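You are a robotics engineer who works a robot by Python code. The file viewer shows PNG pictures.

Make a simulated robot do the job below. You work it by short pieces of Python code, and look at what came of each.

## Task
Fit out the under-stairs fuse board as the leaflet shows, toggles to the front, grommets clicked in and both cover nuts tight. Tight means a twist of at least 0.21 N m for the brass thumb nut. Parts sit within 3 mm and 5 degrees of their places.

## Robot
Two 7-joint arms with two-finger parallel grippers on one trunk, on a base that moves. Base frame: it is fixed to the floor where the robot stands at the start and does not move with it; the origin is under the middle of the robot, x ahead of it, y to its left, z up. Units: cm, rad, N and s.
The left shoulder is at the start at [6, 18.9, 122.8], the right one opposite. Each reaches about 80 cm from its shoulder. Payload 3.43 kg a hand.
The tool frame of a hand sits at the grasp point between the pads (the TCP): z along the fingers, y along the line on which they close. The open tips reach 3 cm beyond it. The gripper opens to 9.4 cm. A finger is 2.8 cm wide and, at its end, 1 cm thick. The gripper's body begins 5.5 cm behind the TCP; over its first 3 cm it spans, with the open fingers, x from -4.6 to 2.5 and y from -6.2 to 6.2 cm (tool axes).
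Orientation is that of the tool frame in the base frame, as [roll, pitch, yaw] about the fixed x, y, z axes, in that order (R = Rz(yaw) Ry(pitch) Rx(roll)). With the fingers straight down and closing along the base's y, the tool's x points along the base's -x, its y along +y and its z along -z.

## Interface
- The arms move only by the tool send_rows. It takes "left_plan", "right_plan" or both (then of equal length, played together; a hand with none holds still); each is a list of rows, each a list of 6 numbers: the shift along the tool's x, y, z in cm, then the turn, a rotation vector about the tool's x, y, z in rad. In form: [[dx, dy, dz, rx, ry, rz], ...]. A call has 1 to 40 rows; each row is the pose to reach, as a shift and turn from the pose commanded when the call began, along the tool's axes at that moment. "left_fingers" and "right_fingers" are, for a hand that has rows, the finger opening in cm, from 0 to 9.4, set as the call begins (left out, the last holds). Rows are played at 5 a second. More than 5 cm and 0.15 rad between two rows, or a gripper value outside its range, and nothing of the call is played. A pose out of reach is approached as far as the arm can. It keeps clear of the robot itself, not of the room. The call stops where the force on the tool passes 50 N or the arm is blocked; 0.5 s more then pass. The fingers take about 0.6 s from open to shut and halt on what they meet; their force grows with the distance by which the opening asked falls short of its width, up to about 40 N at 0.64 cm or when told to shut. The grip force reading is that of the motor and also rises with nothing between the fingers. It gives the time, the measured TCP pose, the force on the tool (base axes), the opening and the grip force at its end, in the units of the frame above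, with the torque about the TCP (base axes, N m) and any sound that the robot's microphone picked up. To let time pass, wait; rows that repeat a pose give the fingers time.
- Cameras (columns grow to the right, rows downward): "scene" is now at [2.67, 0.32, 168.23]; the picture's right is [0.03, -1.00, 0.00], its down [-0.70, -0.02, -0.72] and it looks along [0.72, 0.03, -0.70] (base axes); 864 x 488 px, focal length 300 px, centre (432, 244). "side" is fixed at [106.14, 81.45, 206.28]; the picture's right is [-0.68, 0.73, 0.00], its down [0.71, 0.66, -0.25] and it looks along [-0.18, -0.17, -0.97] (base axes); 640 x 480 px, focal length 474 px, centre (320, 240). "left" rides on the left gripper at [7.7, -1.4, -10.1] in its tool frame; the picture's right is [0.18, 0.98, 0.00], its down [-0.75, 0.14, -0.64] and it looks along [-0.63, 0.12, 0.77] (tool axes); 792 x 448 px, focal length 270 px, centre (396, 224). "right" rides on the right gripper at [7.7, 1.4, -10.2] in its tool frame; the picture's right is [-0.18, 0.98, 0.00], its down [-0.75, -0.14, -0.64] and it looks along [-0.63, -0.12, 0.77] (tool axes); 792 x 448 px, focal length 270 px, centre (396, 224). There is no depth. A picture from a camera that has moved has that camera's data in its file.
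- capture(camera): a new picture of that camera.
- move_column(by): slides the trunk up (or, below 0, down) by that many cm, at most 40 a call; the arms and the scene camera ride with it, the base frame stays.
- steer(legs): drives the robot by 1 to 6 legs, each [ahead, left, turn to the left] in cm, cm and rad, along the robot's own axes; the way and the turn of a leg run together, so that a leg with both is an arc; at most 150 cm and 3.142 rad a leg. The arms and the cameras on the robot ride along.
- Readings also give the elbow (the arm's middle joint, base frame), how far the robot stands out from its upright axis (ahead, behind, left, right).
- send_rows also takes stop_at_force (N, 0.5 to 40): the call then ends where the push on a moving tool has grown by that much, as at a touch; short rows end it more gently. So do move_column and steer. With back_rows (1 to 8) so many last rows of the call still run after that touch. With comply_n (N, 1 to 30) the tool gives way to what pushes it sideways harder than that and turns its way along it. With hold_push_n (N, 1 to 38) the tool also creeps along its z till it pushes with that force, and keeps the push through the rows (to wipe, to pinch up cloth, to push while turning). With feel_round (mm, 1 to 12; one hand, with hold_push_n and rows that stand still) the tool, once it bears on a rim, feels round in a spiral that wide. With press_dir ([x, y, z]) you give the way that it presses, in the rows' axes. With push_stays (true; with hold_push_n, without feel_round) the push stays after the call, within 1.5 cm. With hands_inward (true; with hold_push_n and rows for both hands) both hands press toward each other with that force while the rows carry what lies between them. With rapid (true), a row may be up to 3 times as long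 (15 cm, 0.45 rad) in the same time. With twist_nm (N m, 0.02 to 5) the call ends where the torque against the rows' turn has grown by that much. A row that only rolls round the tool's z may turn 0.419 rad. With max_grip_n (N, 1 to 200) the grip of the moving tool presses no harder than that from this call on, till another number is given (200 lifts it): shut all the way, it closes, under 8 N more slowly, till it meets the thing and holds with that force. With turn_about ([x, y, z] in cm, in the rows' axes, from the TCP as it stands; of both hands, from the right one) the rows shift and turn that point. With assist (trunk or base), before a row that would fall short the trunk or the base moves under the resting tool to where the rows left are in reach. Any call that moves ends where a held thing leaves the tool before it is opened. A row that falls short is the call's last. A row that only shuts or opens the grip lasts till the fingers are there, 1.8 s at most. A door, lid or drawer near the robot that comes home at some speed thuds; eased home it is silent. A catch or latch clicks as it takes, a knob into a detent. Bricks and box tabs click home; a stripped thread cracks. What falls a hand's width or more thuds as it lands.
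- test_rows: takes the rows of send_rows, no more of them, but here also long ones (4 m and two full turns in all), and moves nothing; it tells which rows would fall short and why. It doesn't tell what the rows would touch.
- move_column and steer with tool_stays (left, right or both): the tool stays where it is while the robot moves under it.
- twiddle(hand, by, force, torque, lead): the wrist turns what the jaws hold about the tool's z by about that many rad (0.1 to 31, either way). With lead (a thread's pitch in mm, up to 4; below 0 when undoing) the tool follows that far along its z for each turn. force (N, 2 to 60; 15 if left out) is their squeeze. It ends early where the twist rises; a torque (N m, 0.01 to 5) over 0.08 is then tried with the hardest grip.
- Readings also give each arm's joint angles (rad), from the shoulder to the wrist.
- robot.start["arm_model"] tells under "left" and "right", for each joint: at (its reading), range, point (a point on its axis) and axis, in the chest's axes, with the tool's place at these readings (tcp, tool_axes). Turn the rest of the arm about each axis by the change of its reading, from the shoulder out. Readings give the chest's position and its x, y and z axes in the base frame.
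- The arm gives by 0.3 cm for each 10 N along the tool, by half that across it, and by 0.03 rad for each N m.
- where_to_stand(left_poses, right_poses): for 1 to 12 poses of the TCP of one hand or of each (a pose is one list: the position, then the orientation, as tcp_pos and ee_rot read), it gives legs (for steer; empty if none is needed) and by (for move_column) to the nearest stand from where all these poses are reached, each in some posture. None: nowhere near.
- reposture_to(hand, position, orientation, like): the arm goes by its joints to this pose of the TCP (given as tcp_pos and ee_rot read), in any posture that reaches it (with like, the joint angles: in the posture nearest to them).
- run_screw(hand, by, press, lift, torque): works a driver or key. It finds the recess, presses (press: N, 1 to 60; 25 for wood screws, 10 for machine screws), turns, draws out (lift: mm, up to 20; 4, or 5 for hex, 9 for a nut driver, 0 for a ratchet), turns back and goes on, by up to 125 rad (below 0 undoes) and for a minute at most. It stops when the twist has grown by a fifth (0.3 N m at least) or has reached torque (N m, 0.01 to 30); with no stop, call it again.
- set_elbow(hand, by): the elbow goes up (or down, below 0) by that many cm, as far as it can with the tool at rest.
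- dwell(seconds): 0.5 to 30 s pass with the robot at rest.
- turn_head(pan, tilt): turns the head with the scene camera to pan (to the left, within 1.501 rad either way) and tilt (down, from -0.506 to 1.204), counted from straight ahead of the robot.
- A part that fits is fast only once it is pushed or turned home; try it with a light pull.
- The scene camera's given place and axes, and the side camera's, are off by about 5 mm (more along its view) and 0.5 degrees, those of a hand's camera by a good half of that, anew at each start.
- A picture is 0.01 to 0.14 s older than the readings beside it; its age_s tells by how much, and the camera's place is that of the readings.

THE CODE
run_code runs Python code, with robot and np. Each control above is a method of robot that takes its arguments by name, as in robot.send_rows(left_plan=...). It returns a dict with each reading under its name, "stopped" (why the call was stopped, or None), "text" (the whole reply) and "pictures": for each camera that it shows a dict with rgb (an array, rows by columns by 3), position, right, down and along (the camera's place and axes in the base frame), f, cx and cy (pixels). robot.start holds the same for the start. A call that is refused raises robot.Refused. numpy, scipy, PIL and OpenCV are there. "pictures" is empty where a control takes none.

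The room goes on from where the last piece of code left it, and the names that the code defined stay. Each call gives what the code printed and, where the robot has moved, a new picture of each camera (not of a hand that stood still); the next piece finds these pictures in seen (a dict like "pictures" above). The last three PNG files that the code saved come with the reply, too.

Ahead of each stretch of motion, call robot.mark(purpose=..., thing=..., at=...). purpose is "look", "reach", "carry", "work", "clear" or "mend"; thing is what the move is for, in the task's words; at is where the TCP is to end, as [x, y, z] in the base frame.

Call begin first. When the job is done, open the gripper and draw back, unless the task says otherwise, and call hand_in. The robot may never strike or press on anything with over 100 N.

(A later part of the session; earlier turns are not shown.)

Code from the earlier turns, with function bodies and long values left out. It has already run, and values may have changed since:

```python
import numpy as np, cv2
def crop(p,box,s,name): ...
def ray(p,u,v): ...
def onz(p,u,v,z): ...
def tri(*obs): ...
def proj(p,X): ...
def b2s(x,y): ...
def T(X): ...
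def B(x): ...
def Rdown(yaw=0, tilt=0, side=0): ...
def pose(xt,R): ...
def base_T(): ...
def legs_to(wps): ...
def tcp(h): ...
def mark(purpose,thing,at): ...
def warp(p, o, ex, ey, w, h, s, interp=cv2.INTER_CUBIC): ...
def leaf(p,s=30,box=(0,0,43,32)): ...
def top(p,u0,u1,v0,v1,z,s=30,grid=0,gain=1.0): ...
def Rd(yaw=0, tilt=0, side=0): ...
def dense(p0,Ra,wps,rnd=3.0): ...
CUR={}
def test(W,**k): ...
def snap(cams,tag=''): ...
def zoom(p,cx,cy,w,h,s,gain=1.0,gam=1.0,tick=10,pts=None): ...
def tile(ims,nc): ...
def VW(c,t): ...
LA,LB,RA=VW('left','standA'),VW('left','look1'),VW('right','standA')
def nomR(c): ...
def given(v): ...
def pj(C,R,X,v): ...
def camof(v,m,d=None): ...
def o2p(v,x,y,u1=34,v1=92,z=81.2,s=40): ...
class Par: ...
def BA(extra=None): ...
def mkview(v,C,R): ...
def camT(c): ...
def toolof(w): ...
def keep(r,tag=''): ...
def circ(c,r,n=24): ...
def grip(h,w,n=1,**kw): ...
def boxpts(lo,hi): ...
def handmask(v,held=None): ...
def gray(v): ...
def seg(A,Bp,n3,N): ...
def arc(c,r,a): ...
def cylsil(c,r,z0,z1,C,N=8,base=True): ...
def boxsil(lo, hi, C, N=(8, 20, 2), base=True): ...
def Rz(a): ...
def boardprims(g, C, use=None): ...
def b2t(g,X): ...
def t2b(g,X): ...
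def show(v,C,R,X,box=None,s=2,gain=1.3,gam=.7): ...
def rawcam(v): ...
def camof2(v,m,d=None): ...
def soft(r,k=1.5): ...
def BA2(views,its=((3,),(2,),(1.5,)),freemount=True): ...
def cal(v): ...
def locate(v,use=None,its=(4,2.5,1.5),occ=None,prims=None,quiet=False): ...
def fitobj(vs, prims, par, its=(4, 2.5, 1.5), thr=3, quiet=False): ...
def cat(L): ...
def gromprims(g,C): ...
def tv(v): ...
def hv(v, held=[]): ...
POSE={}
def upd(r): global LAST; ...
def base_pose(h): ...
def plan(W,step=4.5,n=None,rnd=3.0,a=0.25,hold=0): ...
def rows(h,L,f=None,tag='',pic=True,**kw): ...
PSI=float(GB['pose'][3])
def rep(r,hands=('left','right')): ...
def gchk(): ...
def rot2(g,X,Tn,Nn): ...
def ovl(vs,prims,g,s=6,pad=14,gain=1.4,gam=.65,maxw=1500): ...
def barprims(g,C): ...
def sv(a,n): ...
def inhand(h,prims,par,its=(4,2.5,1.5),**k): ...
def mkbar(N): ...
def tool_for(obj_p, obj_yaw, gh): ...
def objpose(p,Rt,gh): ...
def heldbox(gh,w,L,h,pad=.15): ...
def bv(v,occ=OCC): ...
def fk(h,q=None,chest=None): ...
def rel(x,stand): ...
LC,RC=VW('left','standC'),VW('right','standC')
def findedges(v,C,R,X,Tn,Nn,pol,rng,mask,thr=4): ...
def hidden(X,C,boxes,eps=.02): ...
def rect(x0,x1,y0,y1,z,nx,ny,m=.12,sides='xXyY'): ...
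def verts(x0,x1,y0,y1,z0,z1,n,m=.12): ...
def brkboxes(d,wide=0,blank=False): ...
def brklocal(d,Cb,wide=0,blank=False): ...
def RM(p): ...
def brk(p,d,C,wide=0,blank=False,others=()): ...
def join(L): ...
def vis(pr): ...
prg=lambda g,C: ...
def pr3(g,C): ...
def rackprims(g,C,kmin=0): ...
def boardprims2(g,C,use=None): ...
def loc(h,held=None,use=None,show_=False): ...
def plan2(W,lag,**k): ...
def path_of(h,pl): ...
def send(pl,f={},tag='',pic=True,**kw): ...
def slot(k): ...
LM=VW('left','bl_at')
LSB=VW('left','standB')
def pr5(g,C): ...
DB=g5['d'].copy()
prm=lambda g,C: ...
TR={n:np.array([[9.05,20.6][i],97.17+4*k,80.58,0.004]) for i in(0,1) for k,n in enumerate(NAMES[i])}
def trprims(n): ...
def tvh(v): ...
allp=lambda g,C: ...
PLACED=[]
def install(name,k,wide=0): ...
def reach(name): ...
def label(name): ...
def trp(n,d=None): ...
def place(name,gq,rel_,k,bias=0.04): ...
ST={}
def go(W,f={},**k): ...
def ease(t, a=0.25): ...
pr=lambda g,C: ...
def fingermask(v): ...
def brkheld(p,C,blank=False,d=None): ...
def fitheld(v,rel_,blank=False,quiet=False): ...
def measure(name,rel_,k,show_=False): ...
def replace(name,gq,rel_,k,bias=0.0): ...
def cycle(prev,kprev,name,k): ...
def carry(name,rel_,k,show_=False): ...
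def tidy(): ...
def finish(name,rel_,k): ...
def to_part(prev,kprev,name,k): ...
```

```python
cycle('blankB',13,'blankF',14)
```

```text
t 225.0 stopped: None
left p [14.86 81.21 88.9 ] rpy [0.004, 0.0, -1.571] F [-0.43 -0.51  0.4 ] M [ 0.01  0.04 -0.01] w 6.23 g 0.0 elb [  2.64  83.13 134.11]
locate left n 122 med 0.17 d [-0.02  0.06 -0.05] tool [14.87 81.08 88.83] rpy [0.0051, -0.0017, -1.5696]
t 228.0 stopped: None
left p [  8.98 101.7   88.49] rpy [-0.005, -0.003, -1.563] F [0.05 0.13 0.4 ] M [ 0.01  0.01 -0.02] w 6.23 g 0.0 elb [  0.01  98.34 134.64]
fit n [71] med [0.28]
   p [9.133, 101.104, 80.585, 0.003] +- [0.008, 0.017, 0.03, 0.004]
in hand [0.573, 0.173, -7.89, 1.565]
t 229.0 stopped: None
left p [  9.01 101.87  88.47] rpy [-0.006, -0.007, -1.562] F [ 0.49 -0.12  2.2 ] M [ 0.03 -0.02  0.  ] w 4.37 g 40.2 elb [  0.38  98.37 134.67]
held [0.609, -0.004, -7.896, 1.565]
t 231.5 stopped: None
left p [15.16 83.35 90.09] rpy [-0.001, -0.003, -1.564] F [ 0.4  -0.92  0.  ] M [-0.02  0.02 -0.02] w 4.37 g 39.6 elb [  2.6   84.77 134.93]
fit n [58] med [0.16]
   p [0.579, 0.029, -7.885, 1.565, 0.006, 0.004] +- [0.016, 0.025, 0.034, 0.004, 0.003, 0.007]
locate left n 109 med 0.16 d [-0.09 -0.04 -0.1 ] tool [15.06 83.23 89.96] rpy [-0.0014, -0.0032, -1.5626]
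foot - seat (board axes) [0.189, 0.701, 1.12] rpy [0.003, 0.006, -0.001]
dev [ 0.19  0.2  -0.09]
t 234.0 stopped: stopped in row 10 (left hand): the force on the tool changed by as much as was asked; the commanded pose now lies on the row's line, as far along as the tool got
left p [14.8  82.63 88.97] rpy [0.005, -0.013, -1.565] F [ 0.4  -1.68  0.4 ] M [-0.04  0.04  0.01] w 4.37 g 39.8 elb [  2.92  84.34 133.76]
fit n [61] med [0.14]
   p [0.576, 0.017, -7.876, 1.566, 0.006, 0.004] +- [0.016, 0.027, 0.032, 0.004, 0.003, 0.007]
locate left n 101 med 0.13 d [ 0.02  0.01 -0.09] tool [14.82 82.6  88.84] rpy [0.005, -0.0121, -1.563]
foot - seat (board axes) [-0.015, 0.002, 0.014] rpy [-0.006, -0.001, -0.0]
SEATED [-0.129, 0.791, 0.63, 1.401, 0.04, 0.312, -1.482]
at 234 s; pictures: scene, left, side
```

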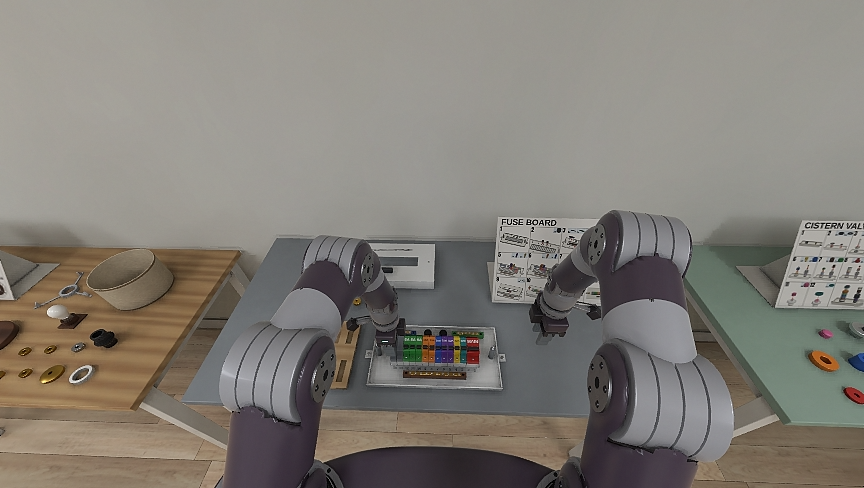

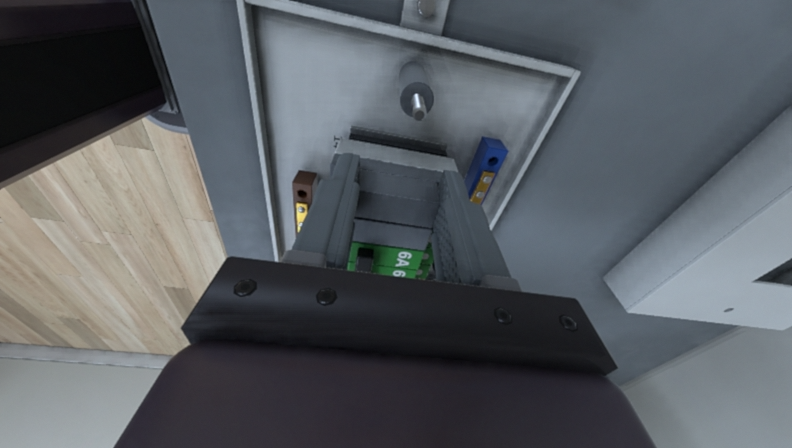

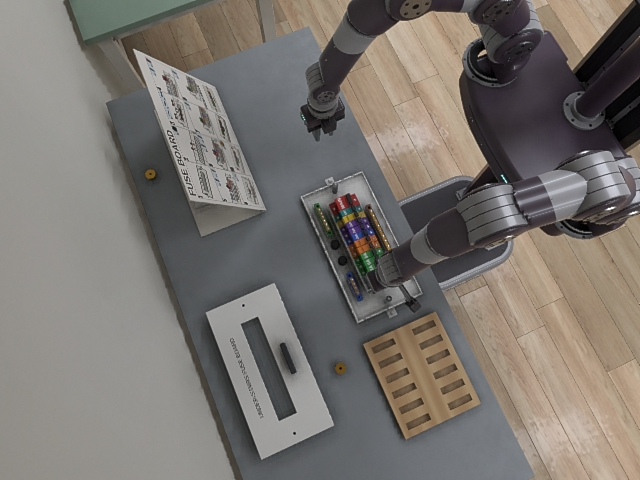

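```python
install('blankF',14)
LP=VW('left','pre_drive')
x,e=tri((cal(LP),638.5,217.5),(cal(LSB),784.5,87)); print('left hole',T(x),e)
x,e=tri((cal(LP),707,137),(cal(LSB),713,33)); print('front left top',T(x),e)
zc_=T(x)[2]
sv(tile([top(cal(LP),36,62,68,112,zc_,26,2,1.1),top(cal(LSB),36,62,68,112,zc_,26,2,1.1)],1),'a.png')
sv(tile([zoom(LSB,608,225,90,90,6,1.3,.7),zoom(VW('right','br_hov'),110,400,110,90,6,1.8,.7),zoom(VW('left','g_at'),719,265,90,90,6,1.3,.7),zoom(LP,589,64,90,90,6,1.3,.7)],2),'b.png')
```

```text
left hole [ 49.45 107.15  84.33] [0.03, 0.03]
front left top [ 40.   109.33  84.2 ] [0.06, 0.06]
at 234 s; pictures: a.png, b.png
```

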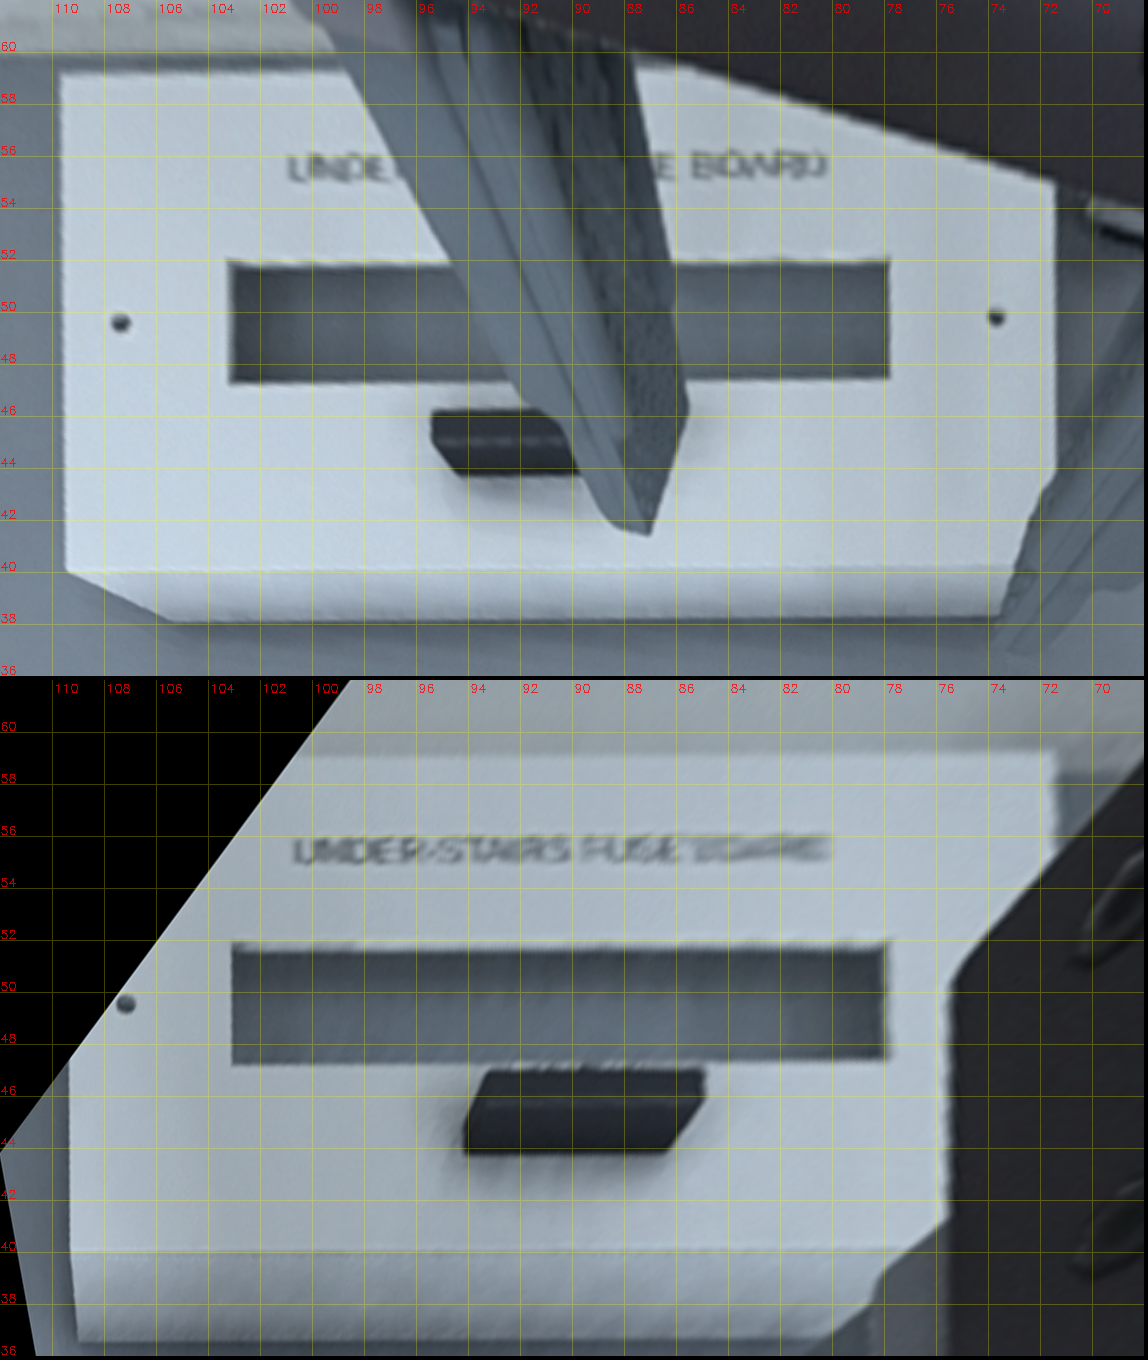

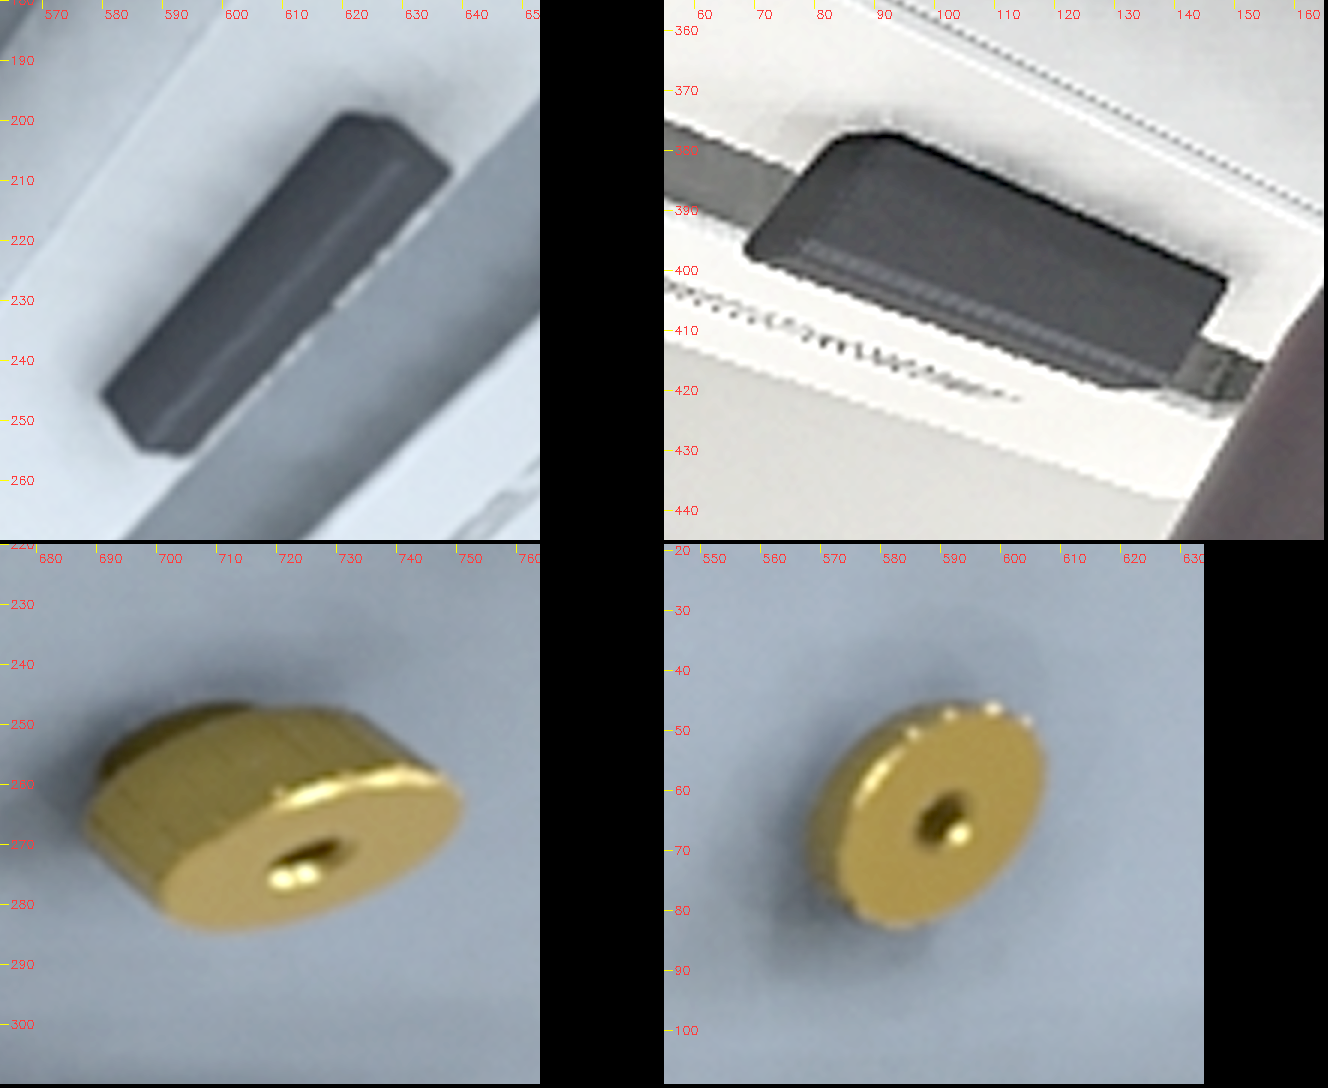

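```python
def covlocal(d,Cb):
    a,b,h,wx,wy,hy,hr,hx0,hx1,hl,hh=d   # origin: middle of the top face
    boxes=[([-b,-a,-h],[b,a,0]),([hx0,-hl,-.5],[hx1,hl,hh])]
    L=rect(-b,b,-a,a,0,16,30,.3)+rect(-wx,wx,-wy,wy,0,8,30,.2)+[arc([0,s*hy,0],hr,np.arange(12)*np.pi/6) for s in(-1,1)]+verts(-b,b,-a,a,-h,0,4,.3)+rect(-b,b,-a,a,-h,8,16,.3)
    A=cat([(x,0) for x in L]); Hh=(*boxsil([hx0,-hl,0],[hx1,hl,hh],Cb,(4,14)),); Hh=(*Hh,np.ones(len(Hh[0]),int))
    X,Tn,Nn,pol=join([A,Hh]); return X,Tn,Nn,np.where(hidden(X,Cb,boxes),9,pol)
def cov(p,d,C):
    Q=RM(p); X,Tn,Nn,pol=covlocal(d,(C-p[:3])@Q); return X@Q.T+p[:3],Tn@Q.T,Nn@Q.T,pol
prc=lambda g,C: cov(g['p'],g['d'],C)
VS=[tvh(LP),tvh(LSB),tvh(LC),tvh(LM),tvh(VW('left','yellow_back')),tvh(VW('left','blankB_at')),tvh(VW('right','br_hov')),tvh(LA)]
gc=fitobj(VS,prc,dict(p=([49.55,90.35,84.3,.004],[.3,.3,.3,.01]),d=([19,9.5,4.3,2.33,12.65,16.8,.36,-5.85,-4.65,3.9,2.2],[.1,.1,.2,.1,.2,.03,.1,.3,.3,.3,.4])),its=(5,3,2,1.5))
sv(tile(ovl(VS[:2],vis(prc),gc,2.5,8),1),'a.png')
def nutprims(g,C):
    x,y,z=g['c']; r,h,rh,rc,hc=g['s']; a0=np.arctan2(y-C[1],x-C[0]); t=np.linspace(-1,1,16)
    return cat([(cylsil([x,y],r,z-h,z,C,16),0),(arc([x,y,z],rh,np.arange(10)*np.pi/5),0)])
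VN=[tvh(LP),tvh(VW('left','g_at')),tvh(LSB),tvh(LB),tvh(LA)]
gn2=fitobj(VN,nutprims,dict(c=([33.05,97.9,81.4],.3),s=([1.35,1.0,.3,1,.4],[.1,.2,.05,.1,.1])),its=(5,3,2,1.5))
VN1=[tvh(RC),tvh(LC)]
gn1=fitobj(VN1,nutprims,dict(c=([60.8,28.3,gn2['c'][2]],[.3,.3,.05]),s=(gn2['s'],.01)),its=(4,3,2,1.5))
sv(tile(ovl(VN[:3],nutprims,gn2,6,8)+ovl(VN1,nutprims,gn1,6,8),3),'b.png')
```

```text
fit n [143, 163, 36, 12, 125, 72, 80, 82] med [0.33, 0.24, 0.39, 0.55, 0.73, 0.23, 0.18, 0.23]
   p [49.616, 90.379, 84.201, 0.004] +- [0.009, 0.005, 0.006, 0.0]
   d [18.974, 9.531, 4.181, 2.275, 12.648, 16.785, 0.345, -5.912, -5.015, 3.778, 1.978] +- [0.006, 0.007, 0.014, 0.013, 0.015, 0.015, 0.012, 0.018, 0.036, 0.027, 0.017]
fit n [49, 50, 48, 49, 51] med [0.38, 0.34, 0.47, 0.22, 0.37]
   c [33.082, 97.886, 81.646] +- [0.007, 0.01, 0.011]
   s [1.383, 1.092, 0.293, 1.0, 0.4] +- [0.006, 0.017, 0.01, 0.1, 0.1]
fit n [44, 51] med [0.13, 0.19]
   c [60.695, 28.431, 81.841] +- [0.012, 0.019, 0.017]
   s [1.383, 1.09, 0.298, 1.0, 0.4] +- [0.007, 0.01, 0.009, 0.01, 0.01]
at 234 s; pictures: a.png, b.png
```

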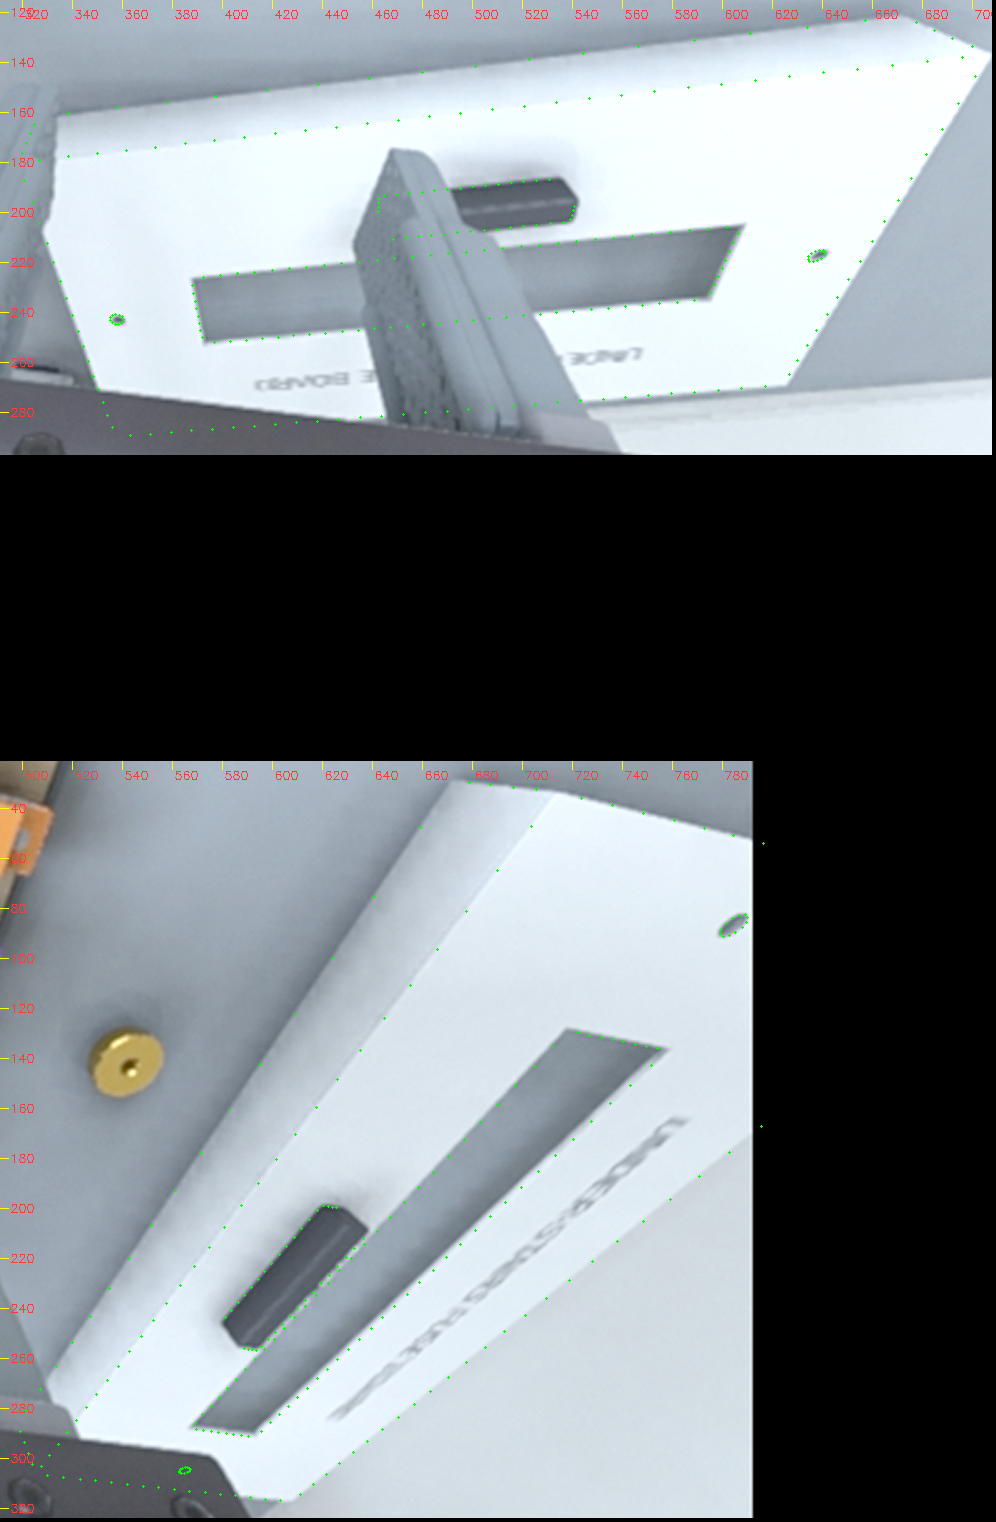

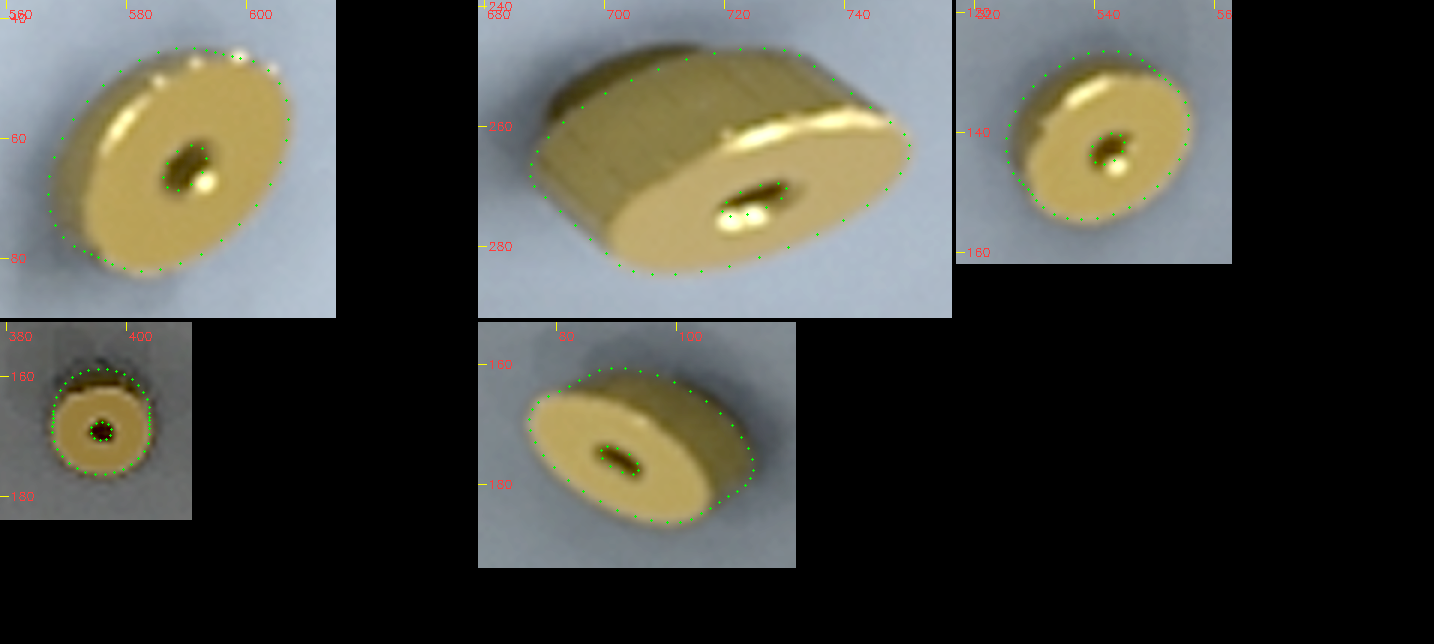

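```python
DC=gc['d'].copy(); PC=gc['p'].copy(); NS=gn2['s'].copy()
SD=(4.5,48.0); bt=base_T()
mark('clear','blank plate',tcp('left')[0]); grip('left',6.0)
p0=tcp('left')[0]
Wd={'left':[([*p0[:2],95],None),(rel([44.2,90.36,97],SD),Rd(-np.pi/2+.004))],'right':[(rel([58.5,28.4,113],SD),Rd(np.pi/2))]}
mark('reach','cover',[44.2,90.36,97]); r=go(Wd,{'right':4.6},tag='pre_cov')
snap(['scene','side'],'pre_cov')
loc('right'); v=CUR['right']; w=tv(v)
ALL=[(np.r_[slot(k),PSI],wd,n.startswith('blank')) for n,k,wd in PLACED]
prs=[]
for i,(n,k,wd) in enumerate(PLACED):
    pr=lambda g,C,i=i,n=n,wd=wd: brk(g['p'],DB,C,wd,n.startswith('blank'),[a for j,a in enumerate(ALL) if j!=i and abs(j-i)<5])
    prs.append(pr(dict(p=ALL[i][0]),w[1]))
X,_,_,pol=join(prs); q=pj(w[1],w[2],X[pol!=9],v); c=q.mean(0)
sv(tile([zoom(v,c[0],c[1],190,230,4,1.5,.7,tick=50),zoom(v,c[0],c[1],190,230,4,1.5,.7,tick=50,pts=q)],2),'a.png')
sv(zoom(CUR['scene'],435,355,150,80,9,1.2,.8,tick=50),'b.png')
```

```text
t 234.6 stopped: None
left p [14.93 82.58 88.79] rpy [0.005, -0.013, -1.566] F [-0.7   0.35 -0.3 ] M [ 0.01  0.02 -0.01] w 5.97 g 0.1 elb [  2.82  84.29 133.86]
t 237.3 stopped: None
left p [  9.25 111.29  97.1 ] rpy [0.002, 0.002, -1.566] F [-0.76 -0.    0.1 ] M [0.   0.02 0.01] w 5.97 g 0.1 elb [ -3.96 102.04 140.04]
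right p [ 23.53  49.65 112.72] rpy [-0.007, 0.001, 1.572] F [0.01 0.98 0.3 ] M [ 0.02  0.04 -0.03] w 4.56 g 0.0 elb [ -1.05  49.87 145.55]
locate right n 236 med 0.12 d [ 0.07 -0.04 -0.01] tool [ 23.54  49.6  112.72] rpy [-0.0061, 0.0002, 1.5702]
at 237 s; pictures: scene, right, left, side, a.png, b.png
```

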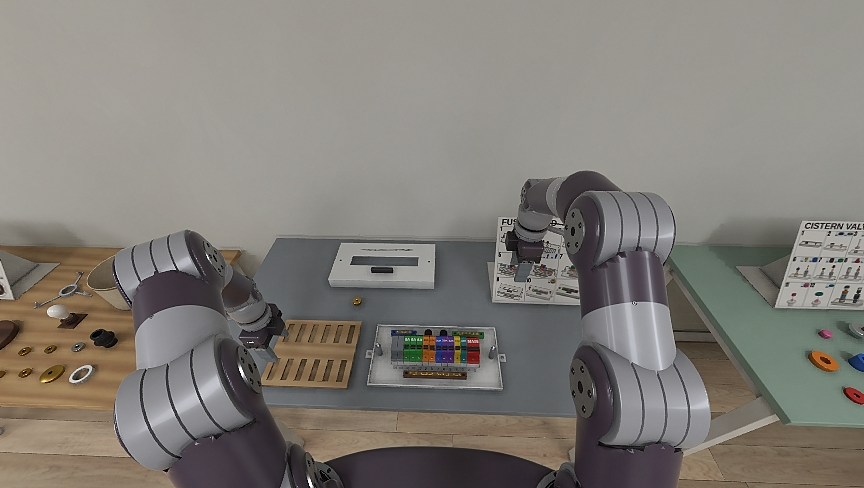

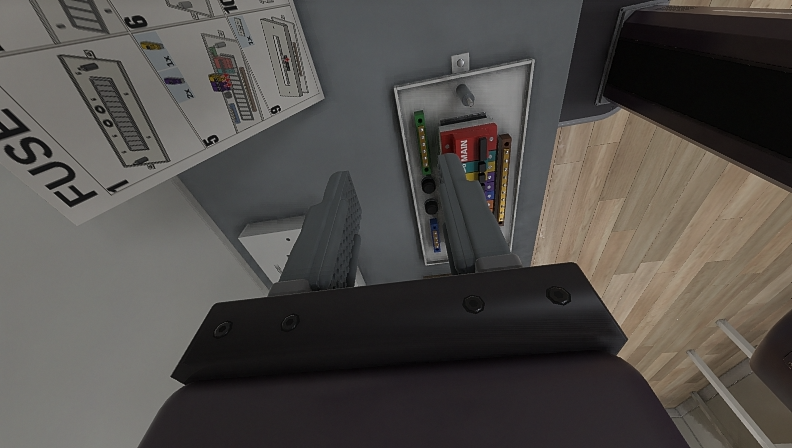

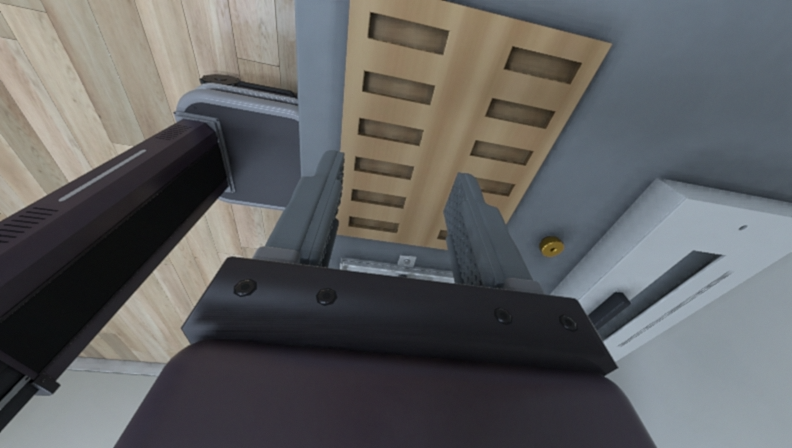

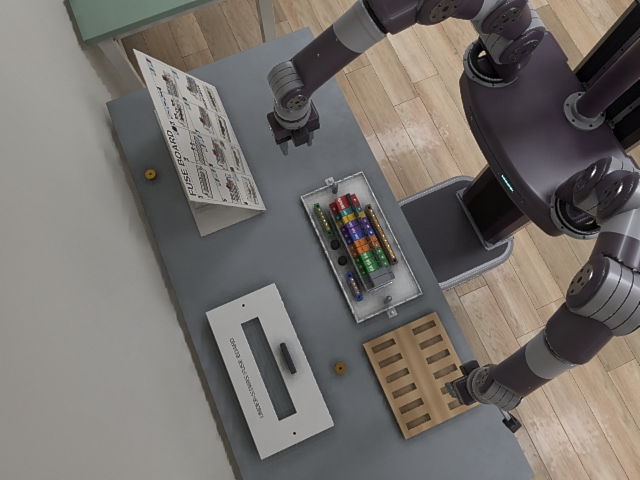

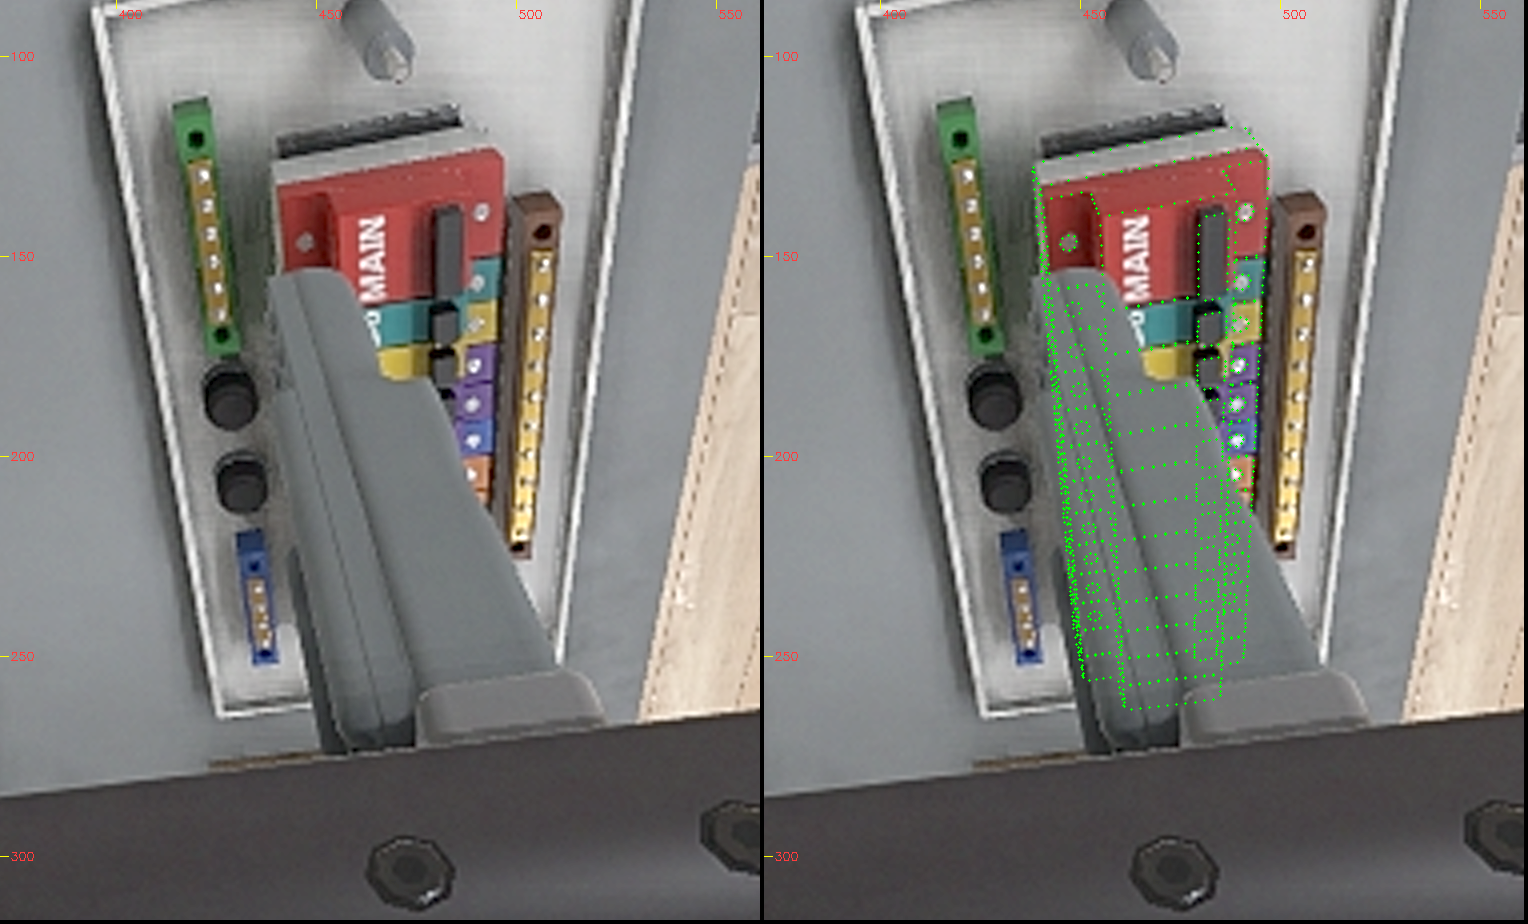

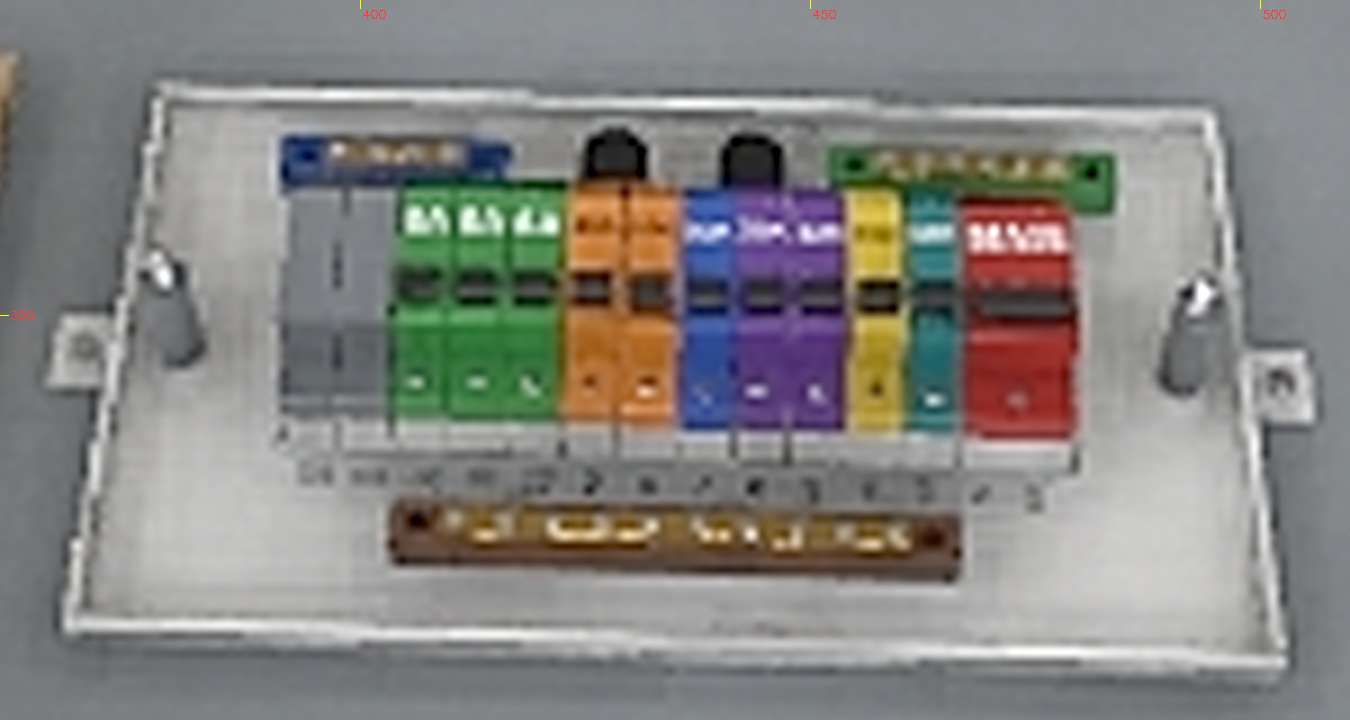

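```python
L=legs_to([(*SD,0)]); print(L)
mark('reach','cover',[44.2,90.36,97])
r=upd(robot.steer(legs=L)); rep(r); print(base_T()); snap(['left','right'],'standD')
prc=lambda g,C: cov(g['p'],g['d'],C)
gcv=fitobj([tv(CUR['left'])],prc,dict(p=(PC,[.3,.3,.1,.01]),d=(DC,[.02,.02,.02,.05,.05,.01,.03,.1,.2,.1,.1])),its=(4,3,2,1.5))
gn1=fitobj([tv(CUR['right'])],nutprims,dict(c=([60.7,28.4,81.72],[.3,.3,.03]),s=(NS,.01)),its=(4,3,2,1.5))
sv(tile(ovl([tv(CUR['left'])],vis(prc),gcv,2,8)+ovl([tv(CUR['right'])],nutprims,gn1,6,8),1),'a.png')
```

```text
[[34.636050116646764, -21.044569482525805, -0.0037963267948966095]]
t 240.2 stopped: None
left p [45.51 90.5  97.05] rpy [-0.001, 0.004, -1.575] F [0.16 0.39 0.3 ] M [-0.01  0.01 -0.02] w 5.97 g 0.0 elb [ 32.14  81.37 139.9 ]
right p [ 59.28  28.72 112.71] rpy [-0.004, 0.0, 1.559] F [-0.35  0.06  0.6 ] M [-0.04 -0.03  0.01] w 4.56 g 0.0 elb [ 34.34  29.13 145.39]
[ 5.39 48.4   0.  ]
fit n [119] med [0.16]
   p [49.516, 90.406, 84.186, 0.005] +- [0.012, 0.036, 0.041, 0.001]
   d [18.974, 9.525, 4.181, 2.353, 12.596, 16.786, 0.321, -6.121, -4.783, 3.861, 2.038] +- [0.02, 0.016, 0.02, 0.009, 0.034, 0.01, 0.02, 0.018, 0.018, 0.032, 0.085]
fit n [52] med [0.22]
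   c [60.572, 28.461, 81.72] +- [0.016, 0.021, 0.03]
   s [1.382, 1.092, 0.298, 1.0, 0.4] +- [0.008, 0.01, 0.01, 0.01, 0.01]
at 240 s; pictures: scene, right, left, side, a.png
```

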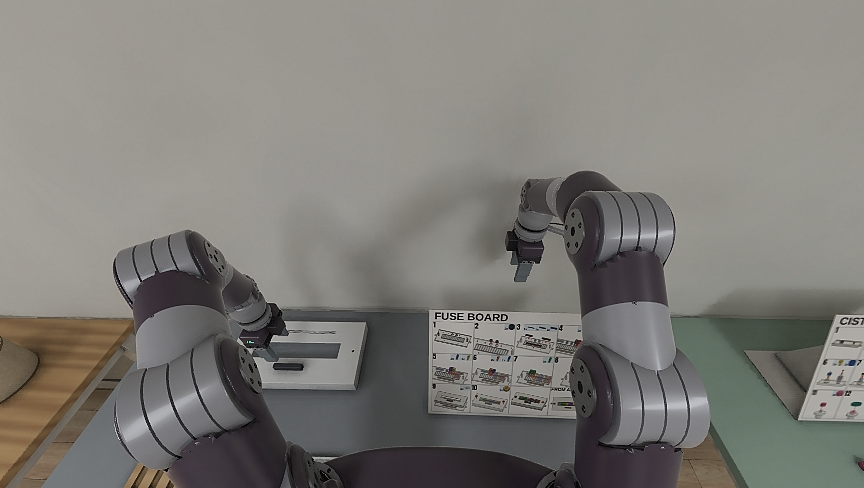

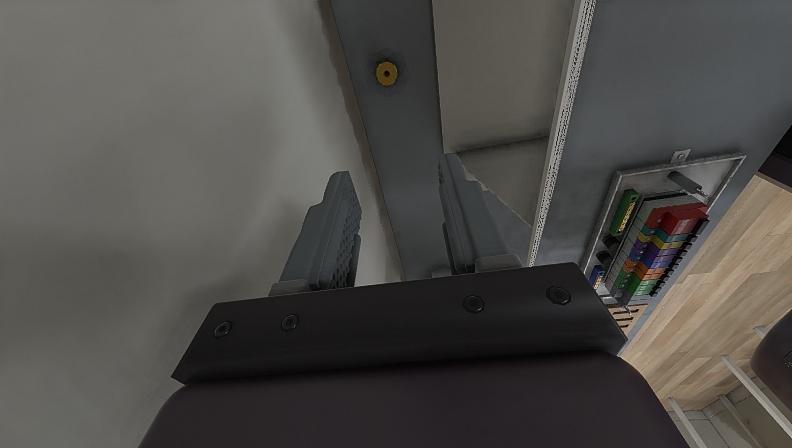

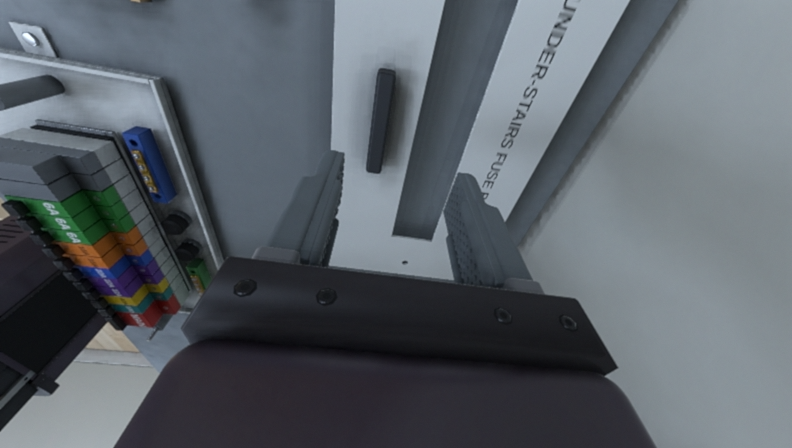

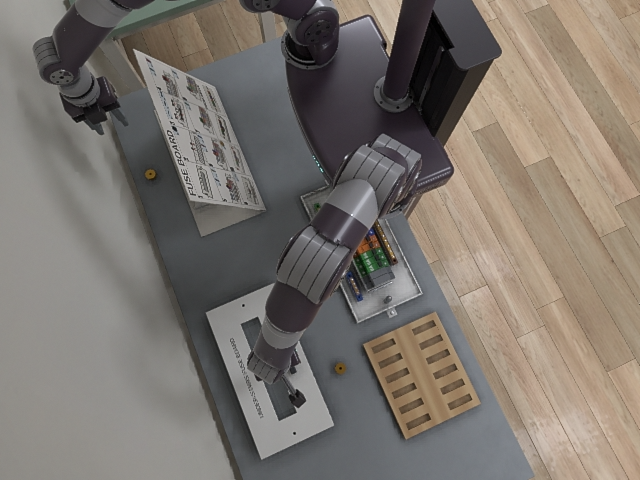

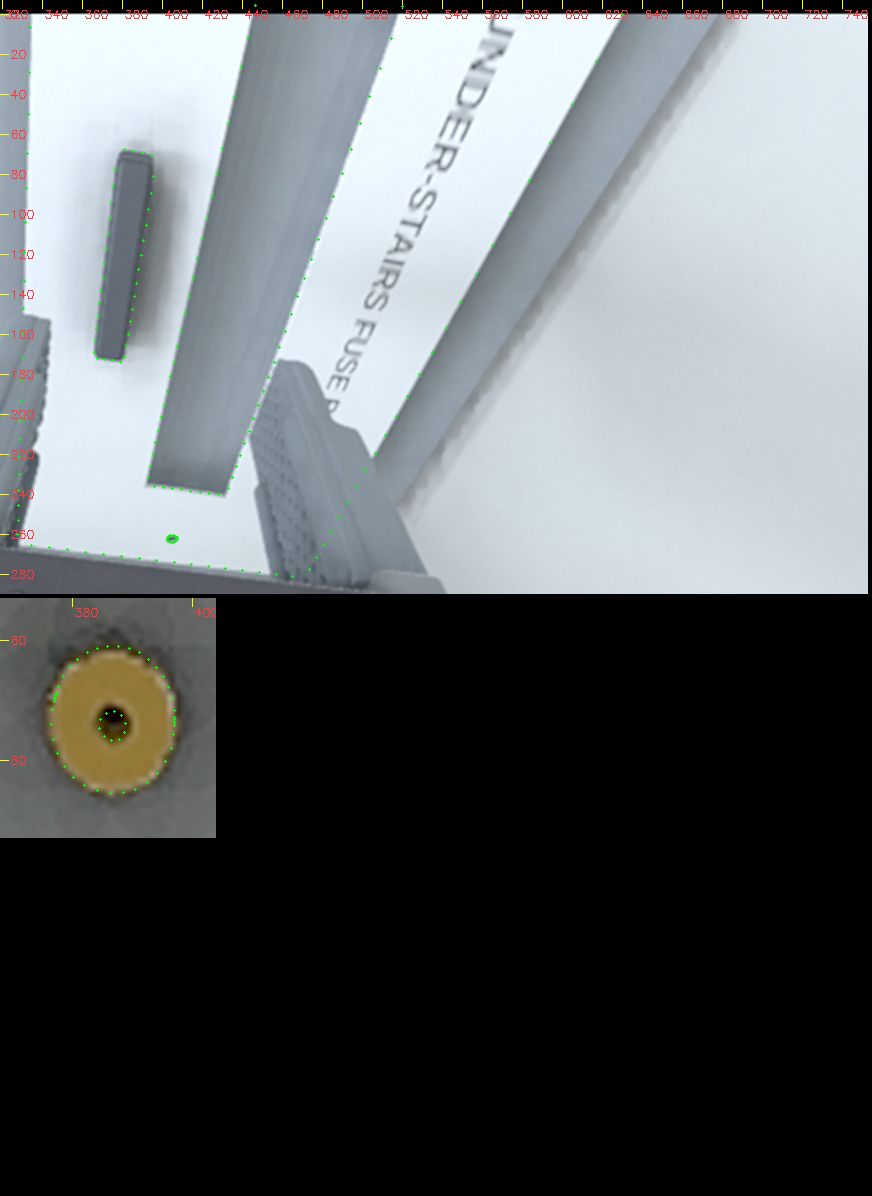

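```python
DC=gcv['d'].copy(); DC[4]=12.66; DC[6]=.36
for h in('left','right'): POSE[h]=toolof(cal(CUR[h]))
pH=np.array([44.08,90.38,87.6]); pN=np.array([60.6,28.45,83.75])
Wd={'right':[([*pN[:2],100],Rd(np.pi/2)),(pN,None)],'left':[([*pH[:2],92],Rd(-np.pi/2+.0045)),(pH,None)]}
mark('reach','cover',pH); r=go(Wd,{'left':3.6},step=3.8,tag='cov_at')
prh=lambda g,C: cov(g['p'],DC,C)
ghc=inhand('left',prh,dict(p=([0,5.45,-3.4,np.pi/2],[.3,.3,.2,.01])),its=(6,4,2,1.5))
ghn=inhand('right',nutprims,dict(c=([0,0,-2.03],[.3,.3,.1]),s=(NS,.01)),its=(6,4,2,1.5))
sv(tile(ovl([hv(CUR['left'])],vis(prh),ghc,2,8)+ovl([hv(CUR['right'])],nutprims,ghn,6,20),1),'a.png')
```

```text
t 243.6 stopped: None
right p [60.33 28.16 83.92] rpy [-0.001, 0.0, 1.57] F [ 0.3 -0.2  0.8] M [0.03 0.03 0.  ] w 4.56 g 0.1 elb [ 42.41  28.5  125.29]
left p [43.89 90.37 87.56] rpy [0.003, 0.0, -1.565] F [-0.83 -0.36  0.5 ] M [0.01 0.01 0.  ] w 3.57 g 0.1 elb [ 33.94  83.49 133.01]
fit n [57] med [0.26]
   p [0.118, 5.636, -3.594, 1.569] +- [0.019, 0.008, 0.015, 0.001]
fit n [42] med [0.14]
   c [0.136, -0.318, -1.988] +- [0.044, 0.012, 0.066]
   s [1.384, 1.094, 0.294, 1.0, 0.4] +- [0.008, 0.01, 0.009, 0.01, 0.01]
at 244 s; pictures: scene, right, left, side, a.png
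```

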